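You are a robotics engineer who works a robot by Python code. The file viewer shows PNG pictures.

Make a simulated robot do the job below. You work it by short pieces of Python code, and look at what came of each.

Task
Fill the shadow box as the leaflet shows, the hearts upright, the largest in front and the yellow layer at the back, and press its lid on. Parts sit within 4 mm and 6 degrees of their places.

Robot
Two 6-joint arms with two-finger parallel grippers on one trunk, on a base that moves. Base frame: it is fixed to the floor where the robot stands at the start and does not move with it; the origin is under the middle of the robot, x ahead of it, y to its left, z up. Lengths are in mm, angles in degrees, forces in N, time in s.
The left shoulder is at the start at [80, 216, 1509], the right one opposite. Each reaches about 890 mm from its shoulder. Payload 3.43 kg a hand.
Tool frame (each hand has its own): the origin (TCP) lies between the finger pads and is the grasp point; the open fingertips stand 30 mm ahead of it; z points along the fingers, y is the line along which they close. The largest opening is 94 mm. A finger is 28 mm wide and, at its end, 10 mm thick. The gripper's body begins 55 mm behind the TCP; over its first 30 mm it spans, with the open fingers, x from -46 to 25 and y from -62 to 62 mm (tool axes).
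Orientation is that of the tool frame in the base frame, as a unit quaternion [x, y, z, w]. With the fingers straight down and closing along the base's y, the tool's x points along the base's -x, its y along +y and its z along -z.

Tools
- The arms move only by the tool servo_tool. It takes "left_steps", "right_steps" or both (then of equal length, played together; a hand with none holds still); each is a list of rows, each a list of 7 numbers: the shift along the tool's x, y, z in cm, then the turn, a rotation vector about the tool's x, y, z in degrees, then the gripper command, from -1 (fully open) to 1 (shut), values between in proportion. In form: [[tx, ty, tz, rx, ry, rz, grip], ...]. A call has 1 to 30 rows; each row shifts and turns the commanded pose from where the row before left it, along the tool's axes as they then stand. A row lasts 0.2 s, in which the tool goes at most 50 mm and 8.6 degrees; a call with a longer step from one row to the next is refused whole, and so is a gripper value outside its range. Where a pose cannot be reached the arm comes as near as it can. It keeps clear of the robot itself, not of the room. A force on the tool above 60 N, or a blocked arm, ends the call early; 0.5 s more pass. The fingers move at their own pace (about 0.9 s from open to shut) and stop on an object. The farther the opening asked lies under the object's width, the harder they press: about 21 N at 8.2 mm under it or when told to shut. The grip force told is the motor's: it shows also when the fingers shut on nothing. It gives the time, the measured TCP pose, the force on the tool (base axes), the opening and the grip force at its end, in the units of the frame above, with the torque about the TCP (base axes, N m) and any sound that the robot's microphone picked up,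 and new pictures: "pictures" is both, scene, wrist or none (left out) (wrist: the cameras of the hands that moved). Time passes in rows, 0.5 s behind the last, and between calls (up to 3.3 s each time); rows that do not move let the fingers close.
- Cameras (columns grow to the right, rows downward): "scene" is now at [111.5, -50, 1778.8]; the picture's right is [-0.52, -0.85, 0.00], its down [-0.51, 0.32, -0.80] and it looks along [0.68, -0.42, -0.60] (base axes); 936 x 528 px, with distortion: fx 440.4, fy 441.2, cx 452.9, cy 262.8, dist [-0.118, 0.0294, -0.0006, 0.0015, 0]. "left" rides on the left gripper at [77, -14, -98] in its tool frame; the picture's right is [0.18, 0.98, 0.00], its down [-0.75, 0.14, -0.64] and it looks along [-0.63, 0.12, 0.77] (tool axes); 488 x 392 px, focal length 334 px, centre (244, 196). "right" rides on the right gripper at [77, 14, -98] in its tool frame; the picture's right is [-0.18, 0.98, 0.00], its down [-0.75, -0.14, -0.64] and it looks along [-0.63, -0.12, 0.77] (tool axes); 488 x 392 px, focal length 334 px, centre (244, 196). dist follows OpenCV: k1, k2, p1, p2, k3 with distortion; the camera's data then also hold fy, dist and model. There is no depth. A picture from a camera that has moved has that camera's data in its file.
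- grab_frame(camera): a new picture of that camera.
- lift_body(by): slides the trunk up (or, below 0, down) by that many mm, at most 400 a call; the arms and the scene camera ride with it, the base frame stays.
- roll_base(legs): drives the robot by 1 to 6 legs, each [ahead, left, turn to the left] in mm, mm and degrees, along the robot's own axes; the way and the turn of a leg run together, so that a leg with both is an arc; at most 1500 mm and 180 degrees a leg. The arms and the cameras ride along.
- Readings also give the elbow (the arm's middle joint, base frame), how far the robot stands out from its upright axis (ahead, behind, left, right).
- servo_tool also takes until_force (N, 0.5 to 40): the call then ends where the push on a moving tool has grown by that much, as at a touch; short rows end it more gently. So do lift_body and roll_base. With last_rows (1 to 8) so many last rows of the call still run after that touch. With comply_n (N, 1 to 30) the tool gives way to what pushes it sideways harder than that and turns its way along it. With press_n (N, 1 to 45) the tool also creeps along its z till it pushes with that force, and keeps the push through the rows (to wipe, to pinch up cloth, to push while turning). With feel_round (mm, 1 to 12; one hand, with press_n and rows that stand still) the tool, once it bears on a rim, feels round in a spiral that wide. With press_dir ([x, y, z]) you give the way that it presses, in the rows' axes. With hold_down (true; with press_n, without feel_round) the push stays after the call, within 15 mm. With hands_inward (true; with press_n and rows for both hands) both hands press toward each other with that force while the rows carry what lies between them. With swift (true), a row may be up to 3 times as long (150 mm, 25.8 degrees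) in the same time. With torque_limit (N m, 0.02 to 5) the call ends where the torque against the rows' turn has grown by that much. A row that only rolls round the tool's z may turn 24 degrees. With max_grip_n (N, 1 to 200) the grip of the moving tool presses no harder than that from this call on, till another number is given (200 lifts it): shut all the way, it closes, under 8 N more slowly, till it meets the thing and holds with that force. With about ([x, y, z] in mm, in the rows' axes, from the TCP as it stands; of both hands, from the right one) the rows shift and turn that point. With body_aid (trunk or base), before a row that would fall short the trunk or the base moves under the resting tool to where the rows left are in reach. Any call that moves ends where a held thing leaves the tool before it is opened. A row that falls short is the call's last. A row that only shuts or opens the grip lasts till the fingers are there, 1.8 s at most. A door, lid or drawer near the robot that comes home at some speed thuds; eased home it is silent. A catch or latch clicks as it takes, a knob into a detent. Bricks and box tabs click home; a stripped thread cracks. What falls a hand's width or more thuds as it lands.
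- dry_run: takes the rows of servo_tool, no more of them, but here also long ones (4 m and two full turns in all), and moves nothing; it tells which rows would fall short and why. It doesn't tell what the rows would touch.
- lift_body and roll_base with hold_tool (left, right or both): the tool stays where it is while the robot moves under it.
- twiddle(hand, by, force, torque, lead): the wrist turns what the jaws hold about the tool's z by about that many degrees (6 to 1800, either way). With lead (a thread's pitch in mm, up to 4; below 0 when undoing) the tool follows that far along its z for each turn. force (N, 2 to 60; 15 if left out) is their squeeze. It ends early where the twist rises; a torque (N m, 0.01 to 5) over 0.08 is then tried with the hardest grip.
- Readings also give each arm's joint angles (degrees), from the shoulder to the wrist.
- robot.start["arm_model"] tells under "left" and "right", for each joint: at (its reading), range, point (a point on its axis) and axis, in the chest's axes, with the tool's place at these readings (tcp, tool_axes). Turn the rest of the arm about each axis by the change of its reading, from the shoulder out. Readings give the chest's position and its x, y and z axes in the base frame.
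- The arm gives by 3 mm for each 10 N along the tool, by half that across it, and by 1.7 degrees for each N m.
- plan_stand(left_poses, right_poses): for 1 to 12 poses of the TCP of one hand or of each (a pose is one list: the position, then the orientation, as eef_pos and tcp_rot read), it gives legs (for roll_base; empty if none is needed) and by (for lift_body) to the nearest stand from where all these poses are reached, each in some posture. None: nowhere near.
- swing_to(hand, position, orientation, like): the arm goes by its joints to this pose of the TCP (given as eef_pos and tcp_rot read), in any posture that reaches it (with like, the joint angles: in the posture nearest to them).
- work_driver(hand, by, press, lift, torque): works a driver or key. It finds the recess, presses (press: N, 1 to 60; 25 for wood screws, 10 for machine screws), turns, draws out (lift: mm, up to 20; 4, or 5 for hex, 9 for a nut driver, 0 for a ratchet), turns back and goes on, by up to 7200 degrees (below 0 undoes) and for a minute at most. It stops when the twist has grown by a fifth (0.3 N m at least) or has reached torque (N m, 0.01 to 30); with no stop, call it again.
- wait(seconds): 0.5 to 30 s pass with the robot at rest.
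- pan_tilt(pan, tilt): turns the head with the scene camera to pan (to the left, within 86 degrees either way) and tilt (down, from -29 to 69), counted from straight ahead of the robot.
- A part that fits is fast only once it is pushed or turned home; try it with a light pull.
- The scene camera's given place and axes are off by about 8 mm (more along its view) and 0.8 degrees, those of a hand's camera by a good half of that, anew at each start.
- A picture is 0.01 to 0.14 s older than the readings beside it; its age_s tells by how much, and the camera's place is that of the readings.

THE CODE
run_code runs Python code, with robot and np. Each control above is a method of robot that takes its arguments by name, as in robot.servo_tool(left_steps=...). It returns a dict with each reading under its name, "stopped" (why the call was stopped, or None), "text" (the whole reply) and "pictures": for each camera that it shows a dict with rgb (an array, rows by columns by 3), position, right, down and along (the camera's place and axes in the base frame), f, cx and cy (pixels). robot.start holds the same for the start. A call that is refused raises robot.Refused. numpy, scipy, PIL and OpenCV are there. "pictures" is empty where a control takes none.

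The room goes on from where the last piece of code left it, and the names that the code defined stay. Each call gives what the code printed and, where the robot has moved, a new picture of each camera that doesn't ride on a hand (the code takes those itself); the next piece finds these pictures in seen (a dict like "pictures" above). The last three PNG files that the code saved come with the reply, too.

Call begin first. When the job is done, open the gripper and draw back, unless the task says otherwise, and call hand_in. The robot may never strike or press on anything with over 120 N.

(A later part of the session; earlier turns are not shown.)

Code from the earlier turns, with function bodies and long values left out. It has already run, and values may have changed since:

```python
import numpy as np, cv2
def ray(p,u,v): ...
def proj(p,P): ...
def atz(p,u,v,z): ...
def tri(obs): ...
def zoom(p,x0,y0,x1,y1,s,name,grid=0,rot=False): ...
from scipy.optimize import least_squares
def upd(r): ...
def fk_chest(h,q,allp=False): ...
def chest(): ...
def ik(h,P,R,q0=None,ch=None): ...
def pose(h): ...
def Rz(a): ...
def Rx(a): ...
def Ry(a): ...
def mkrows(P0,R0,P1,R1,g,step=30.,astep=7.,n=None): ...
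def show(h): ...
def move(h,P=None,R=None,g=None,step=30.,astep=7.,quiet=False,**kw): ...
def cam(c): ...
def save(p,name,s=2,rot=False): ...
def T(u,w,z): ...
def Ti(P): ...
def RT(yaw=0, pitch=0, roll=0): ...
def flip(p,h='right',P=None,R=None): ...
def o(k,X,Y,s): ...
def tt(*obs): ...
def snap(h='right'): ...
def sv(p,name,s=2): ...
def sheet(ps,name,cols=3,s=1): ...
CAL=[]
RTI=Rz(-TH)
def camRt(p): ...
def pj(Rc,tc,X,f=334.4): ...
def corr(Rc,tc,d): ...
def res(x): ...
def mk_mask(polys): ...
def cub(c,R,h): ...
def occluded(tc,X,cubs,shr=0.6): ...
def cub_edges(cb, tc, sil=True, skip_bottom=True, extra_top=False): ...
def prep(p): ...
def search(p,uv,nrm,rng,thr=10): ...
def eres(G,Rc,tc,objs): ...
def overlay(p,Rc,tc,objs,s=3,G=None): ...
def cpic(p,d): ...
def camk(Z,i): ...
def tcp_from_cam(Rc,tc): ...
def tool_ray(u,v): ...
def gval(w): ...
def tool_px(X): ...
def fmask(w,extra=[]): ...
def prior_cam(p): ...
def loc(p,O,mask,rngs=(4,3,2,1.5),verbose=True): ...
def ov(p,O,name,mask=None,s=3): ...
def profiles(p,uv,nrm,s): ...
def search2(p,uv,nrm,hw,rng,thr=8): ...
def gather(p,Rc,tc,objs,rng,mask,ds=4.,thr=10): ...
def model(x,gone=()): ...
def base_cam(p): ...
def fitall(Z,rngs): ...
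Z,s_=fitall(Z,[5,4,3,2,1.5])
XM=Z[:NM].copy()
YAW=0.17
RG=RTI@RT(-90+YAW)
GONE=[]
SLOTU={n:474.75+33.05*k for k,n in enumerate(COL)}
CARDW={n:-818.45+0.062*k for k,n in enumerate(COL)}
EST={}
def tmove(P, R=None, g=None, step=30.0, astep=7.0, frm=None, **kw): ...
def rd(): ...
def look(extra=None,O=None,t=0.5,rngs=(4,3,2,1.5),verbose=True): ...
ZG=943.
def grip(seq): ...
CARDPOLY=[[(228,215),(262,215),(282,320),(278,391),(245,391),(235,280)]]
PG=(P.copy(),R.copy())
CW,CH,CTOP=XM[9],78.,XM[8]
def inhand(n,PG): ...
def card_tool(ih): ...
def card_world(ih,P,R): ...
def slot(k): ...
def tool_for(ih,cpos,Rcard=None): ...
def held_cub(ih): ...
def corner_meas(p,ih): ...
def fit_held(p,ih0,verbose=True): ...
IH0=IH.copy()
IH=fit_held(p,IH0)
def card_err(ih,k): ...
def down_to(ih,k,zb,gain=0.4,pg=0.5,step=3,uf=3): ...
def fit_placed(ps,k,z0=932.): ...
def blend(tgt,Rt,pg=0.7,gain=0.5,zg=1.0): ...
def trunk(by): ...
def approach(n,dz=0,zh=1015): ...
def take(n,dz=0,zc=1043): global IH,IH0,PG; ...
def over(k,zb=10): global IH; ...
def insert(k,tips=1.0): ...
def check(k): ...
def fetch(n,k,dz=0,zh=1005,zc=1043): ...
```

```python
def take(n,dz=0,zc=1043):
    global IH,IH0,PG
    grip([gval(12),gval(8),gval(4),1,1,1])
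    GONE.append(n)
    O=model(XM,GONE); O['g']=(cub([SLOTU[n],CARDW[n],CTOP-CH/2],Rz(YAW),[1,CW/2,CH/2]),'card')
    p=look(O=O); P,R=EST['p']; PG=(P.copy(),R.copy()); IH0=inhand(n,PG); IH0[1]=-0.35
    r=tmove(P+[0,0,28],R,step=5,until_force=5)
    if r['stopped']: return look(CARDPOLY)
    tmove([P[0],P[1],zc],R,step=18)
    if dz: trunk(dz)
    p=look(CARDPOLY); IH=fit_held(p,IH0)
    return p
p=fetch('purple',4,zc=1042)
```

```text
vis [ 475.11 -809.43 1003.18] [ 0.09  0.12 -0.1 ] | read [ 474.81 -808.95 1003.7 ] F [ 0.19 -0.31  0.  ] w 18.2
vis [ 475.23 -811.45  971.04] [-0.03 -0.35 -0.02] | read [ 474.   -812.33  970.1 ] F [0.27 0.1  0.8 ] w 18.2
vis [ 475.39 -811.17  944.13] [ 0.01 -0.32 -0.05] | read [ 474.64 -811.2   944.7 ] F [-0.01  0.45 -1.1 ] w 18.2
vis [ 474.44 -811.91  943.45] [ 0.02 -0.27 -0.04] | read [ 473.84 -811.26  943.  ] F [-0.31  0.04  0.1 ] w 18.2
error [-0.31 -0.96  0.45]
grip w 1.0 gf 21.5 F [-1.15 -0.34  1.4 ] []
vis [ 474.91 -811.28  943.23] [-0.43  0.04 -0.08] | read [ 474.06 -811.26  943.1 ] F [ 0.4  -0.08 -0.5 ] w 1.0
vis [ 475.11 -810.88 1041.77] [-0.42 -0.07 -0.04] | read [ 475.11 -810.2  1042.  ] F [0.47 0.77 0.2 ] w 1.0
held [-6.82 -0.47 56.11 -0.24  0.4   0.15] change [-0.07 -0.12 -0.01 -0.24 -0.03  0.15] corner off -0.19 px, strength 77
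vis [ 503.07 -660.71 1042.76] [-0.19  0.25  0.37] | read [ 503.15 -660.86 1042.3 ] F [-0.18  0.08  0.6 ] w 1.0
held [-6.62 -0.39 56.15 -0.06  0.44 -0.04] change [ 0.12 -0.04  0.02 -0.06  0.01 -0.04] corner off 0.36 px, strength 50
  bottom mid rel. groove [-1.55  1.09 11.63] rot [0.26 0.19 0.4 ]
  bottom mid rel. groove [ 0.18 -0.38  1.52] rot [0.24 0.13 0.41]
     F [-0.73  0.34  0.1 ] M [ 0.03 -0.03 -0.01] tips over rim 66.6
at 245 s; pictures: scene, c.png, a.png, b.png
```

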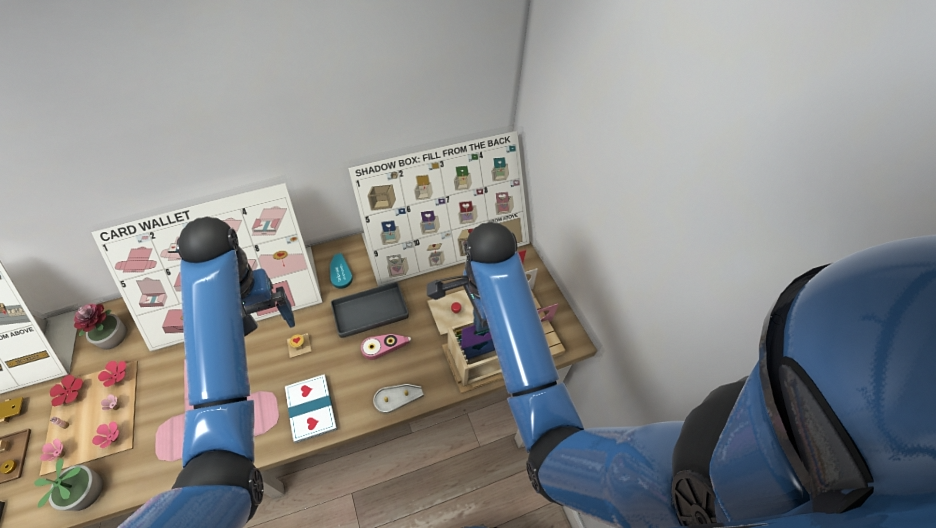

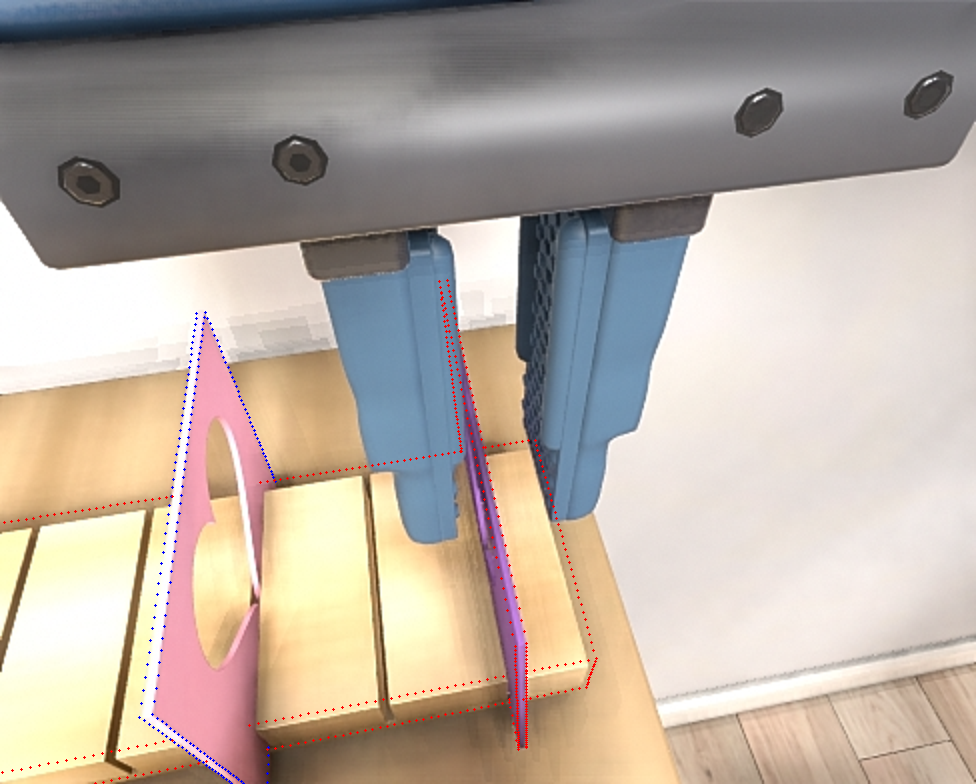

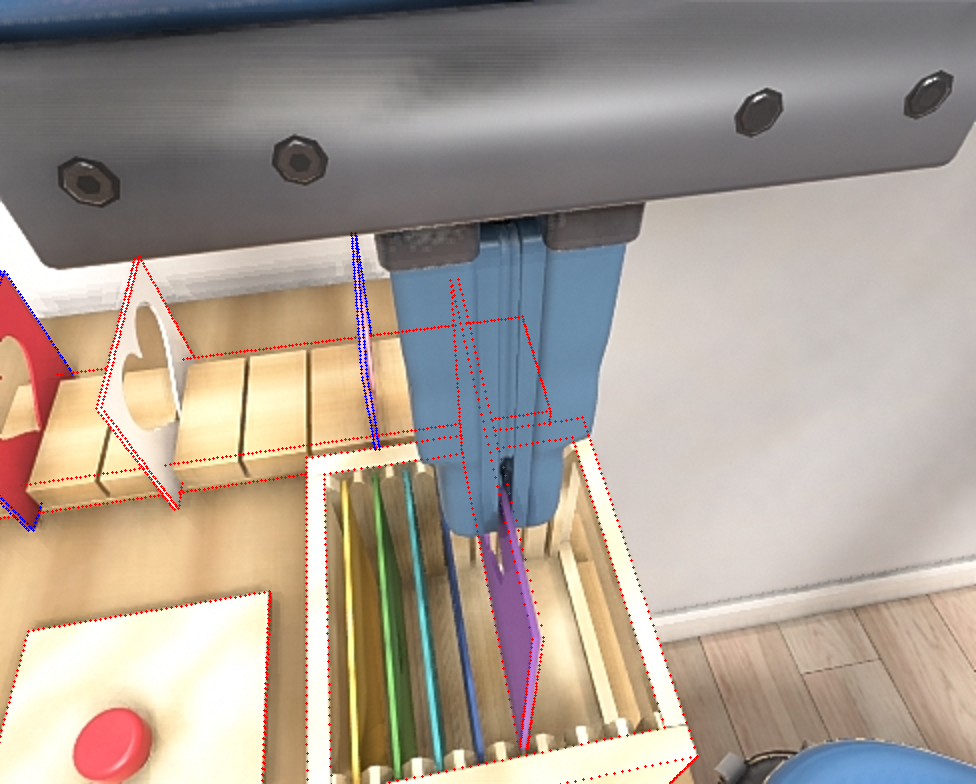

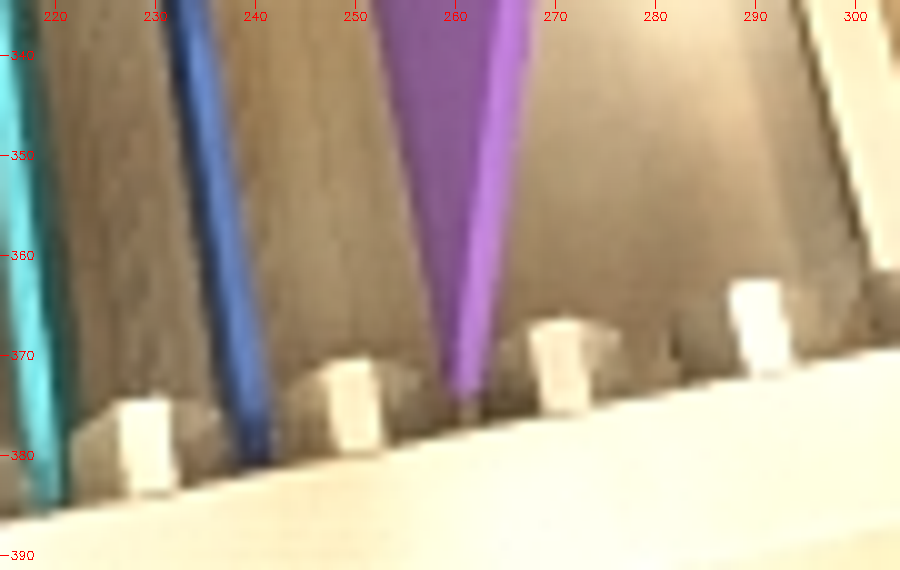

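```python
if insert(4): check(4)
```

```text
bottom mid rel. groove [ 0.21 -0.16 -5.14] rot [0.24 0.22 0.38]
     F [-0.34 -0.73 -0.1 ] M [0.01 0.05 0.02] tips over rim 60.0
  bottom mid rel. groove [ -0.37   0.11 -22.08] rot [0.34 0.11 0.33]
     F [0.13 0.05 0.  ] M [-0.   -0.01 -0.02] tips over rim 43.1
  bottom mid rel. groove [  0.04  -0.21 -45.68] rot [ 0.37  0.15 -0.26]
     F [ 0.15  1.03 -1.  ] M [-0.02  0.02  0.01] tips over rim 19.5
  bottom mid rel. groove [ -0.52   0.28 -63.23] rot [ 0.34  0.06 -0.31]
     F [ 0.31  0.19 -0.8 ] M [ 0.03 -0.04  0.01] tips over rim 1.9
grip w 8.3 gf 0.0 F [-0.26 -0.32 -0.2 ] []
groove 3 [ -0.35  -0.   932.35   0.06   0.  ]
groove 4 [  0.32   0.   932.35   0.07  -0.  ]
at 262 s; pictures: scene, a.png
```

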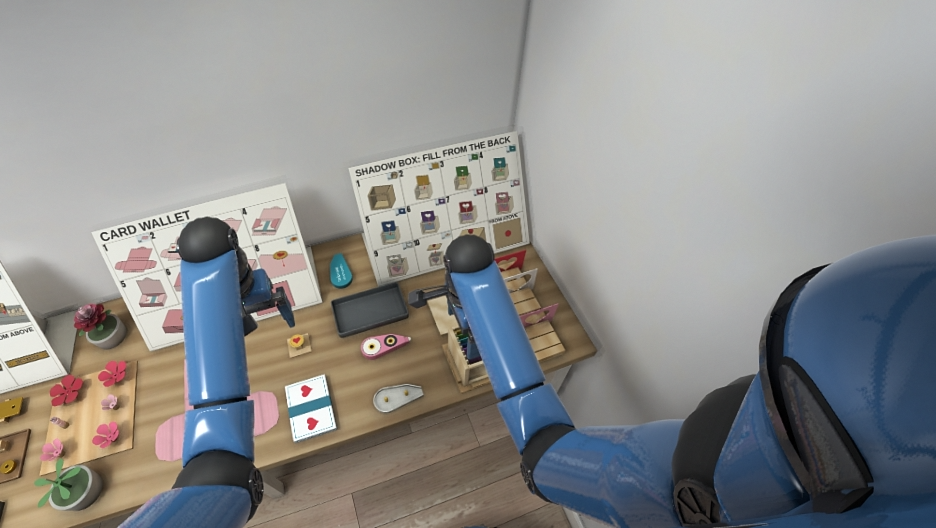

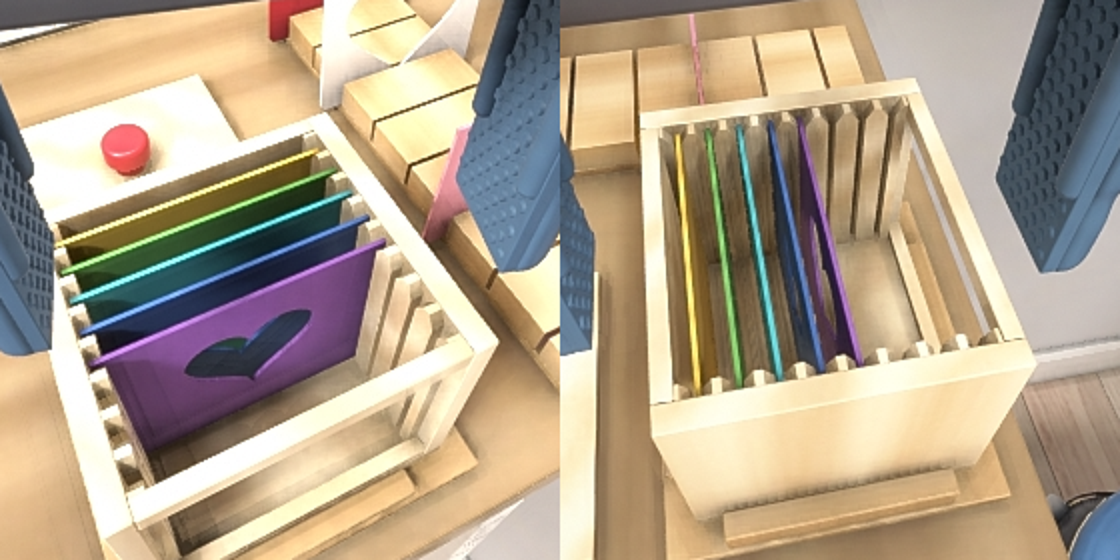

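```python
print(ik('left',T(580,-230,1190),RT(0,30)))
move('left',T(580,-230,1190),RT(0,30))
tmove([660,-800,1015],g=gval(18),step=25); trunk(-100)
tmove([SLOTU['red'],CARDW['red']+7.5,1005],step=20)
p=approach('red',-40,1005); ov(p,p['O'],'a.png',s=2); show('right')
```

```text
(array([  -3.77,   15.02,    0.  ,  120.59,   -1.96, -105.65,    2.73]), 1.3074288881463241e-13, 9.347351468851329)
left P [ 621.9   34.9 1188.6] zdir [ 0.45  0.21 -0.87] yaw 24.89 F [-0.7, -0.5, 0.2] w 94.0 gf 0.0 q [-3.9, 14.8, 0.0, 120.6, -2.2, -105.4, 2.6]
trunk None [194.8, -373.6, 1411.0] [-740.0, 100.0]
trunk None [195.7, -371.7, 1369.0] [-700.0, 140.0]
vis [ 706.39 -809.98 1005.97] [ 0.13 -0.12  0.08] | read [ 705.7  -810.48 1005.3 ] F [ 0.54 -0.25 -0.6 ] w 18.3
vis [ 704.86 -811.43  969.29] [-0.24  0.21 -0.03] | read [ 705.18 -811.12  968.  ] F [-0.16 -0.59 -0.3 ] w 18.3
vis [ 706.55 -810.2   942.78] [-0.19  0.19  0.03] | read [ 705.54 -811.29  941.6 ] F [-0.06  0.58  0.6 ] w 18.3
error [ 0.45  0.32 -0.22]
right P [ 982.3 -437.1  941.6] zdir [-0.   -0.01 -1.  ] yaw -64.84 F [-0.3, 0.5, 0.6] w 18.3 gf 0.0 q [15.9, 53.6, 0.0, 36.5, -0.3, -90.3, 73.9]
at 275 s; pictures: scene, a.png
```

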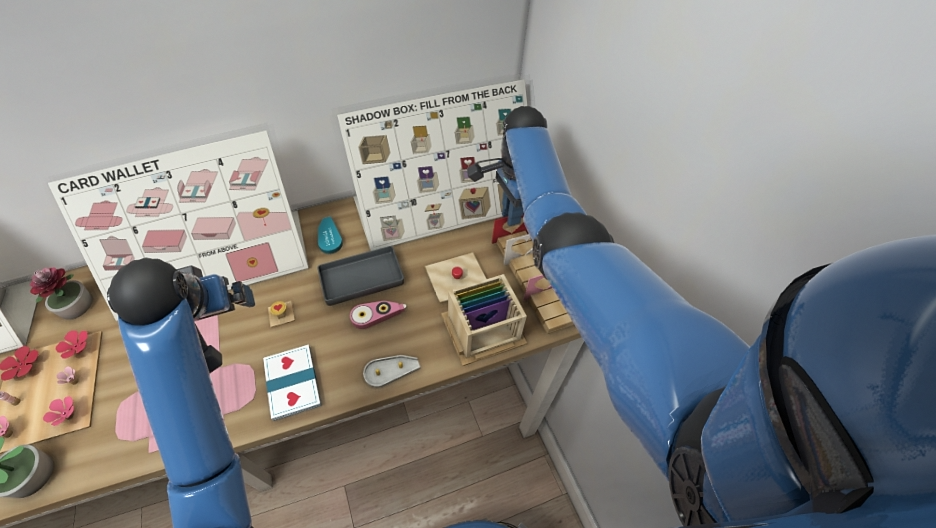

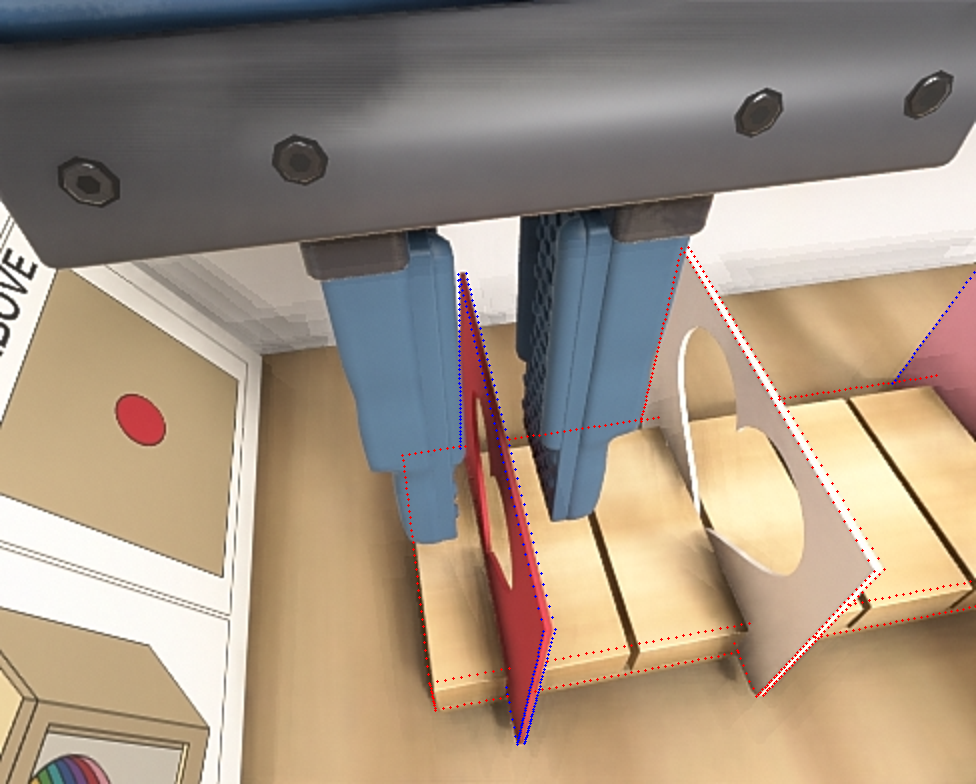

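```python
p=take('red',70,1044)
tmove([650,-780,1044],EST['p'][1],step=15); trunk(70)
p=look(CARDPOLY)
p=over(5)
```

```text
grip w 1.5 gf 20.9 F [0.62 0.15 0.7 ] []
vis [ 706.02 -810.29  941.49] [0.28 0.1  0.03] | read [ 705.62 -811.1   941.3 ] F [0.13 0.05 0.3 ] w 1.5
trunk None [196.8, -372.8, 1438.4] [-770.0, 70.0]
vis [ 706.32 -810.38 1045.08] [0.27 0.17 0.06] | read [ 705.38 -810.44 1045.1 ] F [ 0.05 -0.36 -0.1 ] w 1.5
held [-8.18 -0.36 54.26 -0.13 -0.31  0.32] change [-0.19 -0.01 -0.04 -0.13 -0.03  0.32] corner off -0.34 px, strength 91
trunk None [195.1, -372.6, 1507.4] [-840.0, 0.0]
vis [ 648.79 -780.56 1044.67] [ 0.25  0.14 -0.01] | read [ 647.98 -780.69 1044.8 ] F [-0.65  0.74  0.3 ] w 1.5
vis [ 493.15 -660.48 1039.91] [0.24 0.07 0.47] | read [ 492.33 -661.11 1040.3 ] F [-0.34  0.93 -0.4 ] w 1.5
held [-8.06 -0.33 54.28  0.05 -0.27 -0.  ] change [-0.08  0.02 -0.02  0.05  0.   -0.  ] corner off -0.19 px, strength 30
  bottom mid rel. groove [-0.15  0.11 10.59] rot [-0.04  0.11  0.47]
  bottom mid rel. groove [-0.34  0.52  2.39] rot [-0.08  0.03  0.46]
     F [ 0.5  -0.12  0.4 ] M [-0.01  0.    0.01] tips over rim 65.7
  bottom mid rel. groove [-0.13 -0.12  2.14] rot [-0.07  0.13 -0.04]
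     F [-0.07  0.8  -0.6 ] M [0.04 0.01 0.02] tips over rim 65.4
at 292 s; pictures: scene, a.png, b.png
```

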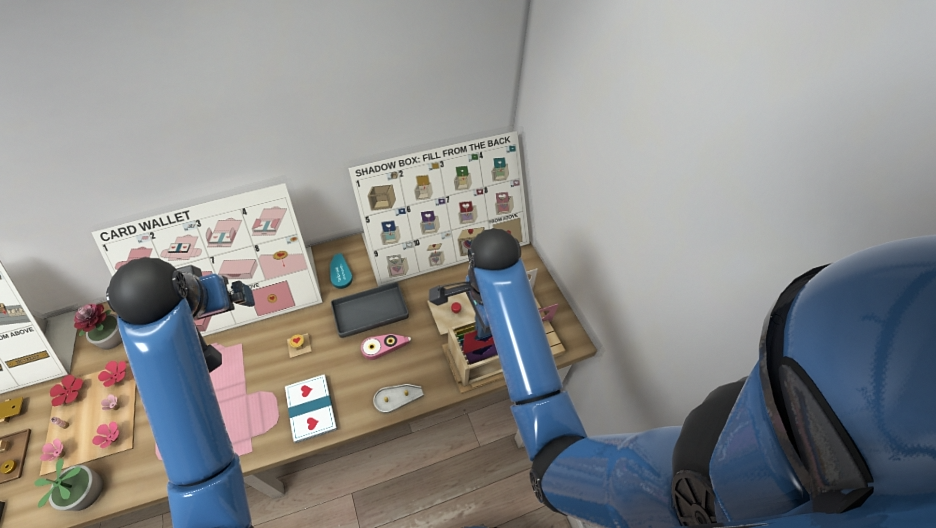

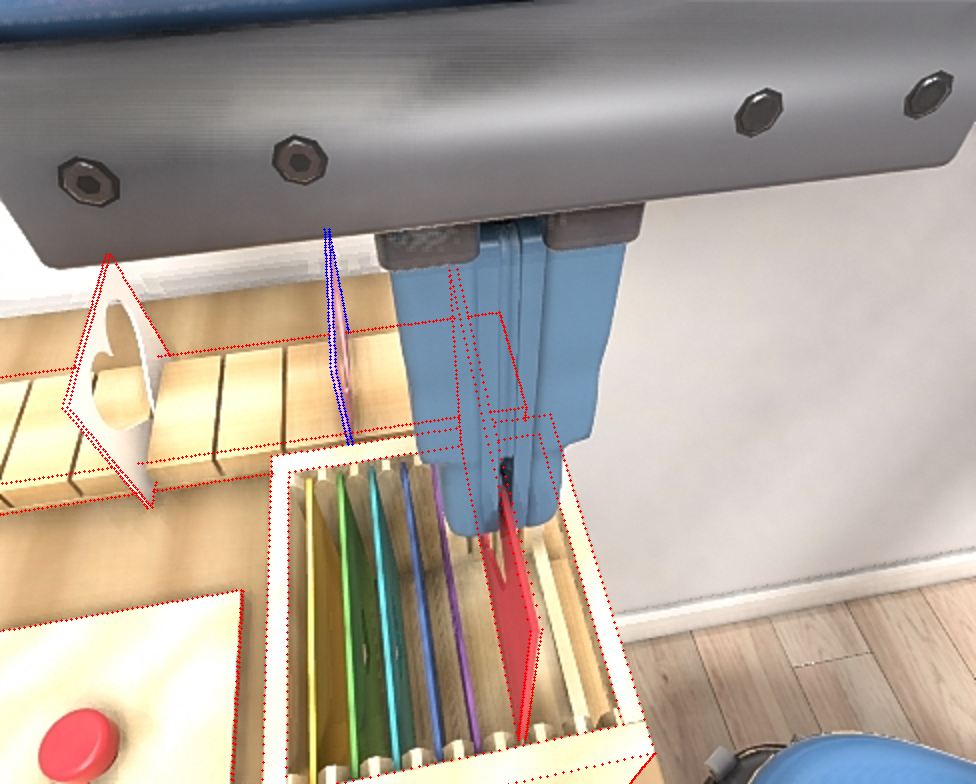

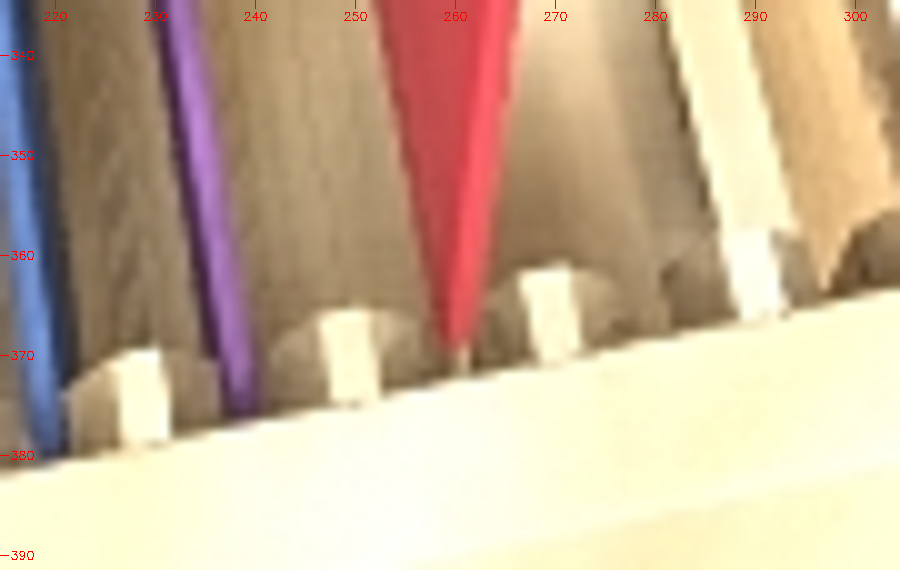

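```python
if insert(5): check(5)
```

```text
bottom mid rel. groove [-0.38 -0.44 -5.05] rot [-0.04  0.1  -0.07]
     F [-0.88 -0.69  0.1 ] M [ 0.05  0.01 -0.01] tips over rim 58.3
  bottom mid rel. groove [ -0.42  -0.3  -21.5 ] rot [-0.06  0.13 -0.14]
     F [ 0.19 -0.31 -0.5 ] M [-0.01 -0.02  0.01] tips over rim 41.8
  bottom mid rel. groove [ -0.72  -0.43 -44.84] rot [-0.14  0.16 -0.17]
     F [-0.51  0.79 -0.1 ] M [-0.02  0.03  0.03] tips over rim 18.5
  bottom mid rel. groove [ -0.45  -0.22 -62.38] rot [-0.05  0.07 -0.19]
     F [ 0.11 -0.71 -0.1 ] M [-0.03 -0.01  0.01] tips over rim 0.9
grip w 12.3 gf 0.0 F [ 0.35  0.28 -0.7 ] []
groove 4 [  0.29   0.   932.24   0.04  -0.  ]
groove 5 [ -0.11  -0.   932.23  -0.07   0.  ]
at 310 s; pictures: scene, a.png
```

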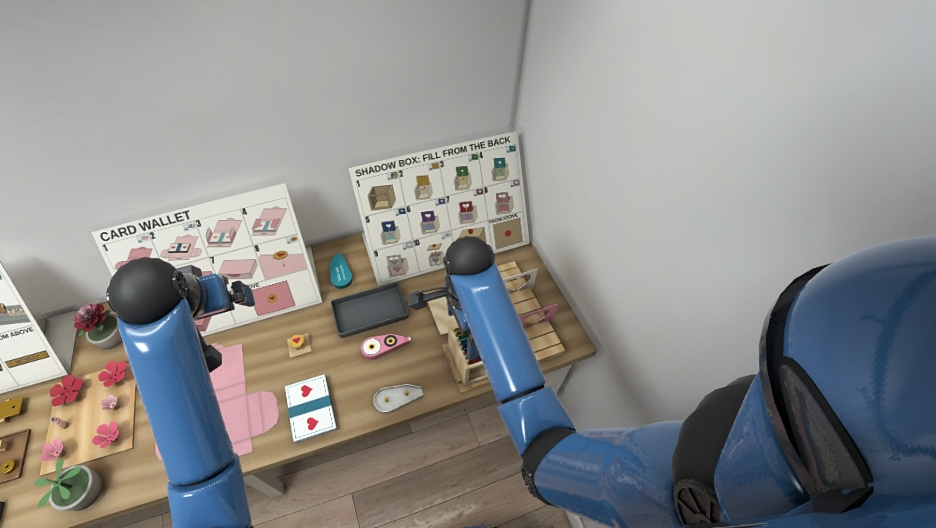

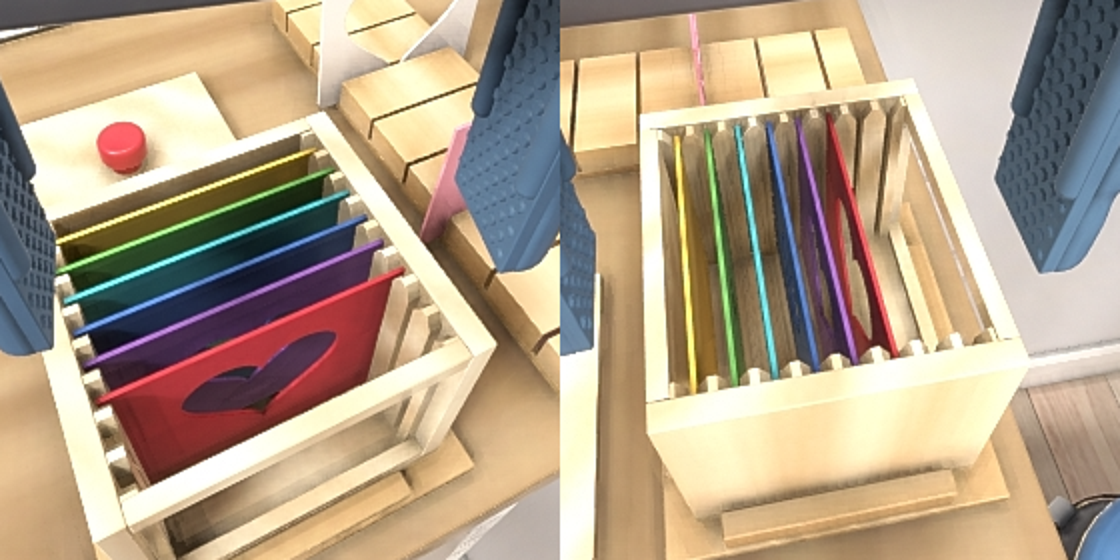

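```python
over.__defaults__=(8,)
p=fetch('pink',6,zc=1042)
```

```text
vis [ 539.9  -812.64 1004.74] [0.26 0.04 0.03] | read [ 540.54 -812.57 1005.  ] F [-0.53 -0.19  0.2 ] w 17.6
vis [ 540.53 -809.93  970.62] [0.14 0.08 0.03] | read [ 540.41 -809.76  970.  ] F [ 0.78 -0.69  0.5 ] w 17.6
vis [ 541.65 -811.39  942.08] [ 0.27 -0.08  0.03] | read [ 540.78 -811.58  941.5 ] F [ 0.14 -0.18  0.6 ] w 17.6
vis [ 541.29 -811.04  943.  ] [-0.26  0.26  0.11] | read [ 541.2  -810.68  942.7 ] F [-0.33  0.48  0.3 ] w 17.6
error [ 0.44 -0.21 -0.  ]
grip w 1.1 gf 21.1 F [-0.56  0.92  0.6 ] []
vis [ 540.85 -810.39  942.94] [-0.33 -0.08 -0.08] | read [ 540.02 -810.13  943.3 ] F [ 0.89  0.25 -0.5 ] w 1.1
vis [ 540.39 -810.97 1042.26] [-0.09  0.17  0.2 ] | read [ 540.97 -812.11 1042.9 ] F [-0.83 -0.83 -0.2 ] w 1.1
held [-7.82 -0.41 55.8   0.19  0.3  -0.12] change [-0.2  -0.06 -0.04  0.19 -0.03 -0.12] corner off -0.87 px, strength 16
vis [ 484.43 -659.36 1039.67] [-0.49 -0.17 -0.69] | read [ 484.09 -660.8  1041.  ] F [-1.25 -0.08 -1.  ] w 1.1
held [-7.74 -0.49 55.79 -0.04  0.34  0.03] change [-0.12 -0.14 -0.04 -0.04  0.01  0.03] corner off -0.32 px, strength 88
  bottom mid rel. groove [2.26 0.81 8.93] rot [-0.15 -0.21 -0.71]
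  bottom mid rel. groove [0.13 0.7  2.22] rot [-0.18 -0.21 -0.2 ]
     F [ 0.47 -0.88 -0.4 ] M [ 0.01 -0.03 -0.03] tips over rim 66.9
  bottom mid rel. groove [0.17 0.68 2.26] rot [-0.17 -0.22 -0.2 ]
     F [ 0.2  -0.76  0.2 ] M [-0.03 -0.02 -0.01] tips over rim 67.0
  bottom mid rel. groove [ 0.05 -0.36  1.74] rot [-0.19 -0.2  -0.18]
     F [-0.16  0.85  0.3 ] M [ 0.    0.01 -0.02] tips over rim 66.5
at 330 s; pictures: scene, c.png, a.png, b.png
```

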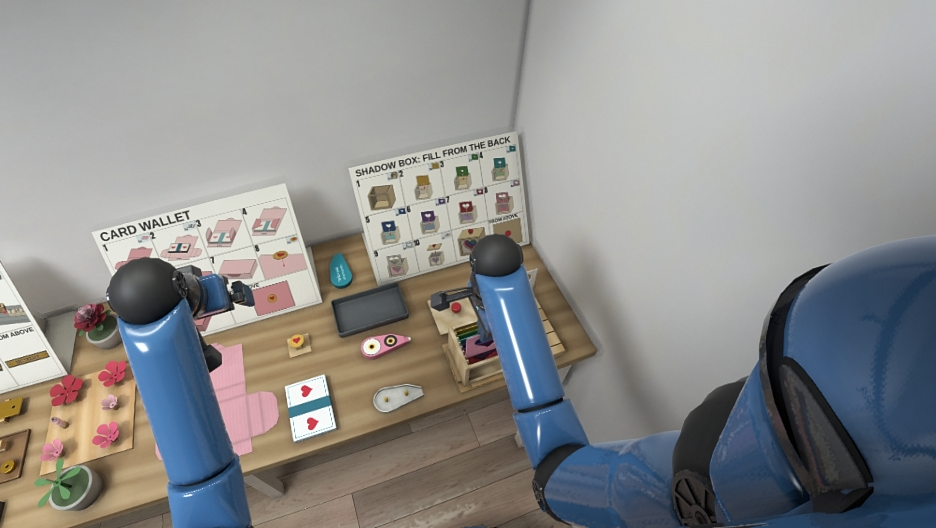

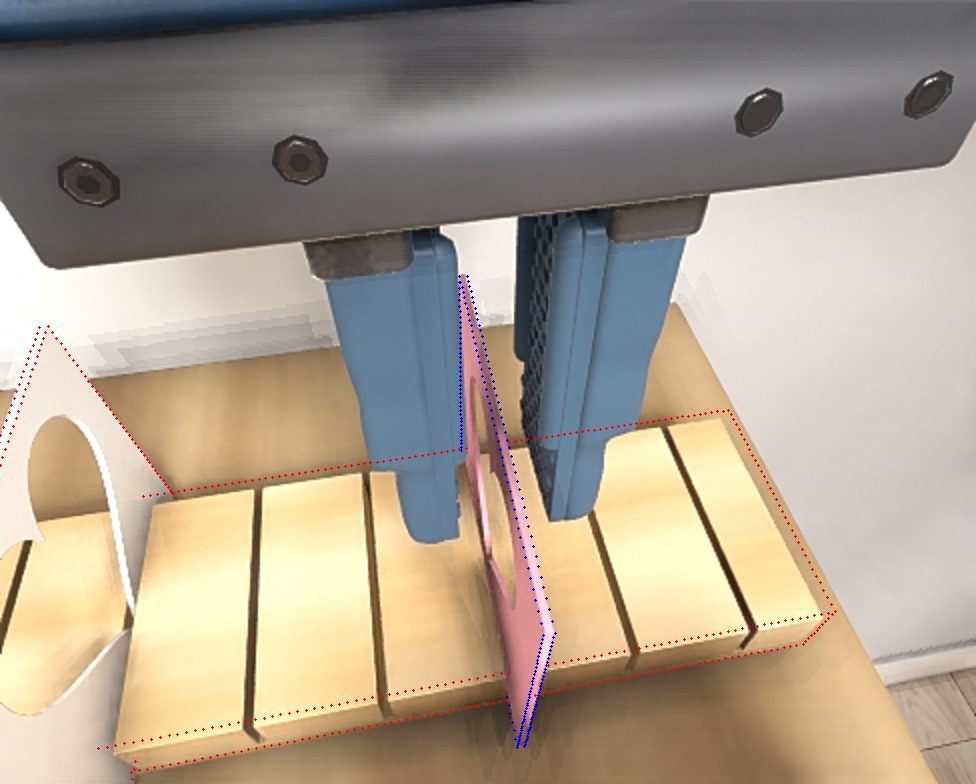

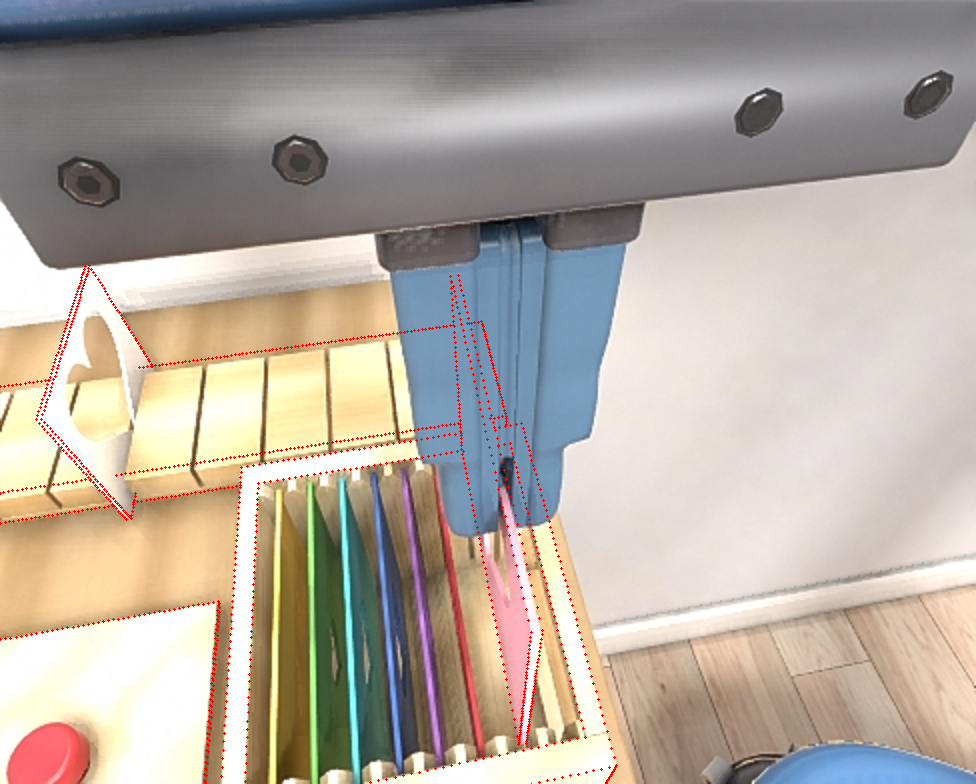

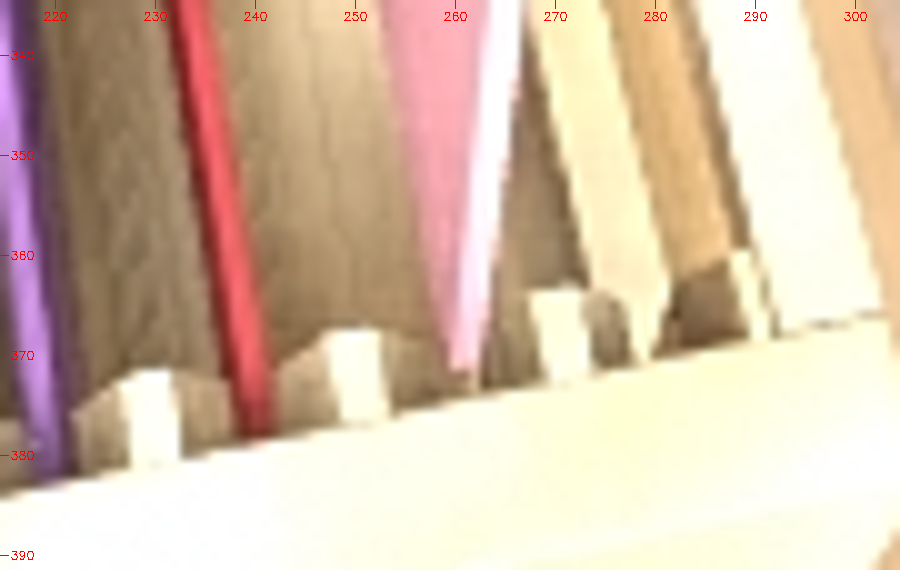

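```python
if insert(6,tips=2.5): check(6)
```

```text
bottom mid rel. groove [ 0.62 -0.27 -4.06] rot [-0.13 -0.25 -0.2 ]
     F [-0.13 -0.27  0.5 ] M [-0.01  0.04  0.01] tips over rim 60.7
  bottom mid rel. groove [  0.15  -0.71 -23.61] rot [-0.2  -0.21 -0.16]
     F [ 0.18 -0.08 -0.3 ] M [0.02 0.   0.02] tips over rim 41.1
  bottom mid rel. groove [ -0.34   0.1  -44.63] rot [ 0.33 -0.37 -0.17]
     F [-0.4   0.08 -0.2 ] M [ 0.02 -0.01 -0.01] tips over rim 20.2
  bottom mid rel. groove [ -0.16  -0.21 -61.75] rot [ 0.27 -0.14 -0.06]
     F [ 0.19 -0.31  0.1 ] M [ 0.02 -0.01  0.01] tips over rim 3.0
grip w 8.2 gf 0.1 F [-0.8  -0.29 -0.8 ] []
groove 5 [ -0.19   0.   932.31  -0.15   0.  ]
groove 6 [  0.35  -0.   932.41   0.02   0.  ]
at 347 s; pictures: scene, a.png
```

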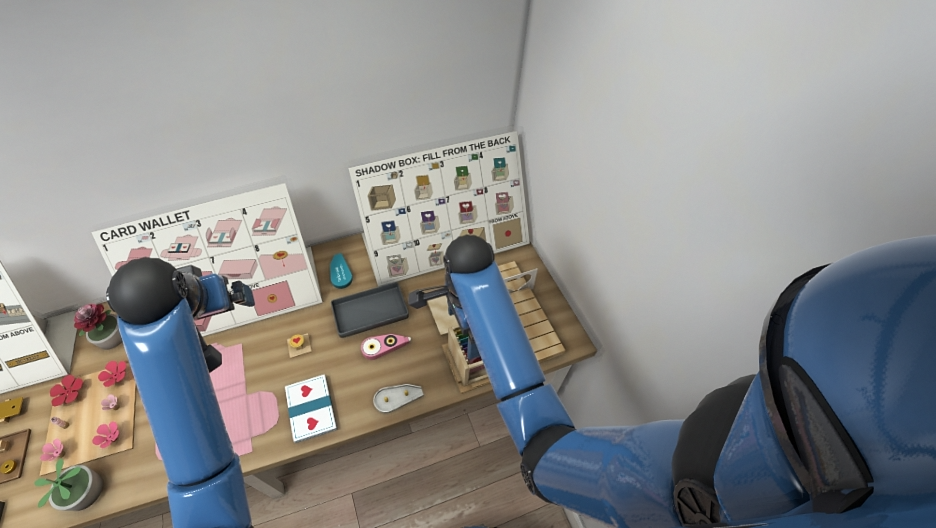

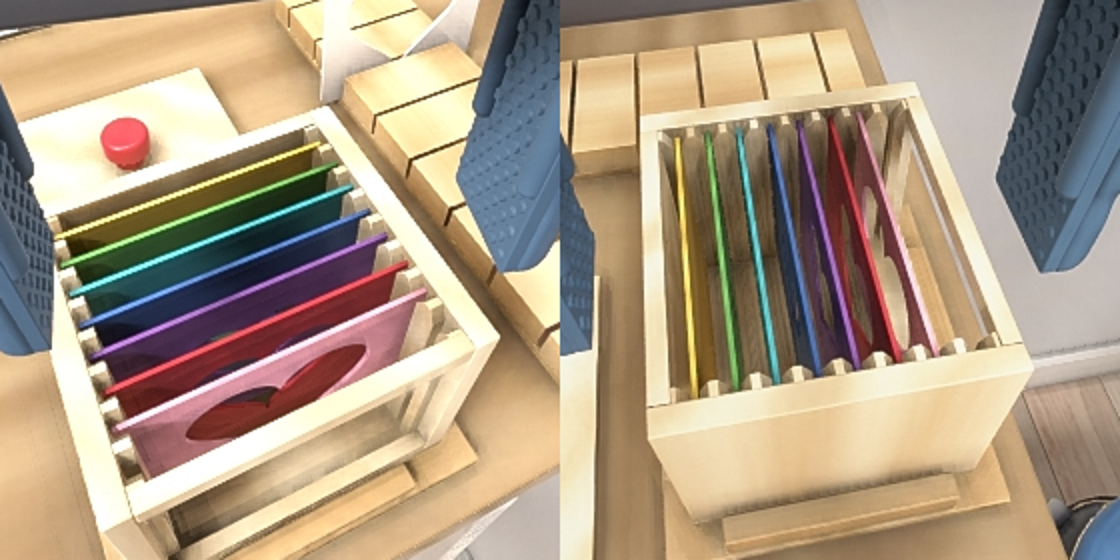

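```python
def rack_cub(x): return cub([x[0],x[1],x[2]-7],Rz(YAW),[x[3],x[4],7])
xr=np.array([590.4,-818.2,863,134,33.5])
ids=[6,7,8,12,13,14,15]
for rng in(6,4,2):
    Gs=[]
    for i in ids:
        O={n:(v[0],'occ') for n,v in model(XM).items() if n not in('in','rack')}; O['rack']=(rack_cub(xr),'box')
        Gs.append(gather(CAL[i],*camk(Z,i),O,rng,CAL[i]['mask'],ds=2))
    s_=least_squares(lambda x:np.concatenate([eres(G,*camk(Z,i),{'rack':(rack_cub(x),0)}) for G,i in zip(Gs,ids)]),xr); xr=s_.x
    print(xr,np.sqrt(np.mean(s_.fun**2)))
_model=model
def model(x,gone=()):
    O=_model(x,gone); O['rack']=(rack_cub(xr),'box'); return O
p=approach('white',-50,1015); ov(p,p['O'],'a.png',s=2)
```

```text
[ 590.34 -818.33  861.99  135.63   35.01] 0.2037406749403695
[ 590.48 -818.56  861.52  135.59   35.07] 0.26152194757345537
[ 590.38 -818.35  861.96  135.66   35.02] 0.14212432943298653
trunk None [195.9, -373.3, 1459.6] [-790.0, 50.0]
vis [ 639.12 -811.28 1015.57] [ 0.04 -0.22 -0.11] | read [ 638.22 -811.56 1014.4 ] F [ 0.43  0.46 -0.1 ] w 17.9
vis [ 640.23 -811.34  969.32] [ 0.02 -0.2  -0.13] | read [ 640.32 -811.55  968.9 ] F [-0.04 -0.31  0.1 ] w 17.9
vis [ 640.05 -809.86  943.43] [-0.04 -0.15 -0.14] | read [ 640.99 -809.87  942.9 ] F [-0.18  0.08 -0.1 ] w 17.9
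error [0.05 0.78 0.43]
at 355 s; pictures: scene, a.png
```

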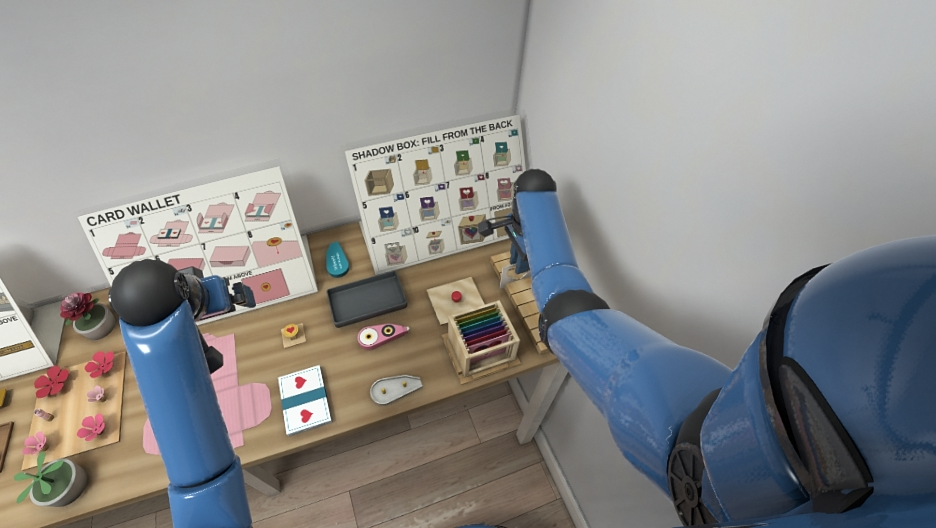

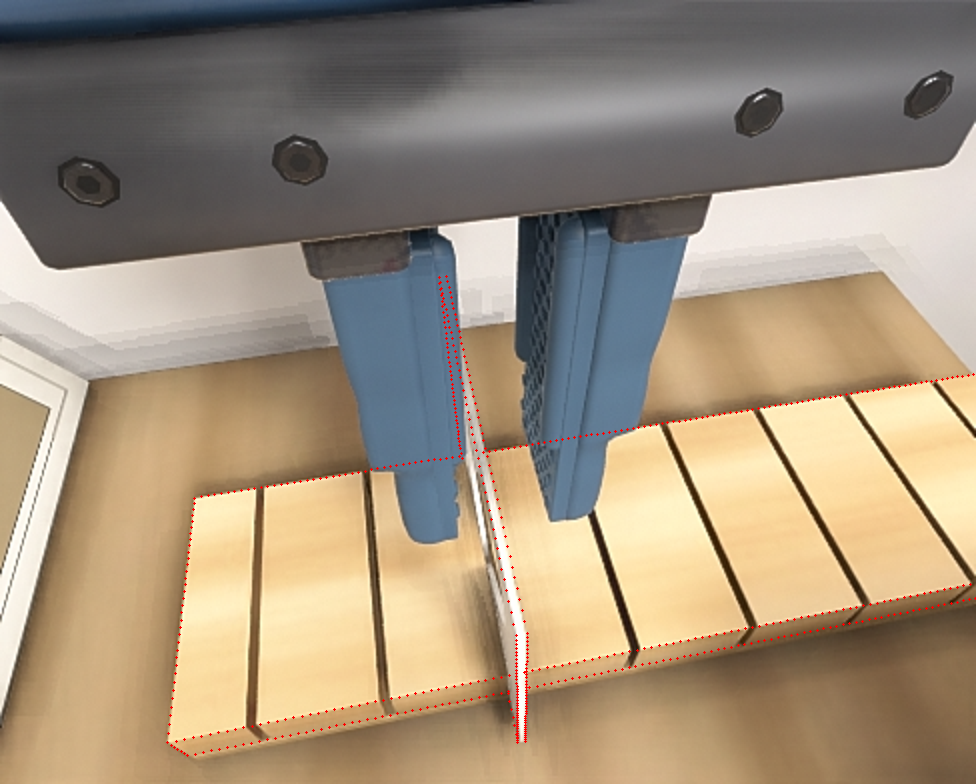

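```python
p=take('white',50,1043)
tmove([500,-680,1042],EST['p'][1],step=20); p=look(CARDPOLY)
p=over(7,7); show('right')
```

```text
grip w 0.9 gf 20.9 F [ 0.51 -0.57  0.3 ] []
vis [ 640.58 -809.87  943.48] [ 0.16  0.22 -0.07] | read [ 640.41 -810.16  943.  ] F [ 0.18 -0.08  1.1 ] w 0.9
trunk None [196.2, -372.9, 1506.8] [-840.0, 0.0]
vis [ 638.9  -809.28 1043.86] [ 0.13  0.3  -0.12] | read [ 638.55 -808.95 1044.1 ] F [0.13 0.27 0.1 ] w 0.9
held [-8.43 -0.4  56.31  0.22 -0.17 -0.09] change [ 0.   -0.05  0.    0.22 -0.01 -0.09] corner off -0.11 px, strength 39
vis [ 497.99 -680.6  1040.36] [-0.07  0.19 -0.2 ] | read [ 498.05 -680.55 1040.4 ] F [-0.69  0.88  0.6 ] w 0.9
vis [ 471.49 -659.77 1038.67] [ 0.21 -0.54 -0.17] | read [ 471.16 -658.96 1038.9 ] F [-0.34  0.93 -0.6 ] w 0.9
held [-8.41 -0.44 56.31  0.17 -0.16 -0.05] change [ 0.02 -0.09  0.    0.17  0.   -0.05] corner off 0.05 px, strength 102
  bottom mid rel. groove [0.92 0.57 7.32] rot [ 0.05 -0.37 -0.12]
  bottom mid rel. groove [ 1.36 -0.58  2.22] rot [-0.   -0.25 -0.14]
     F [ 1.21 -0.24 -0.3 ] M [-0.02  0.03 -0.01] tips over rim 67.6
  bottom mid rel. groove [0.11 0.09 2.72] rot [0.2  0.2  0.38]
     F [-0.26 -0.32  0.1 ] M [ 0.02 -0.04 -0.02] tips over rim 68.1
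right P [ 705.7 -399.1 1035.2] zdir [-0.    0.01 -1.  ] yaw -64.42 F [-0.1, -0.4, 0.1] w 0.9 gf 21.4 q [4.0, 4.6, 0.0, 108.3, 0.5, -112.9, 85.7]
at 369 s; pictures: scene, a.png, b.png
```

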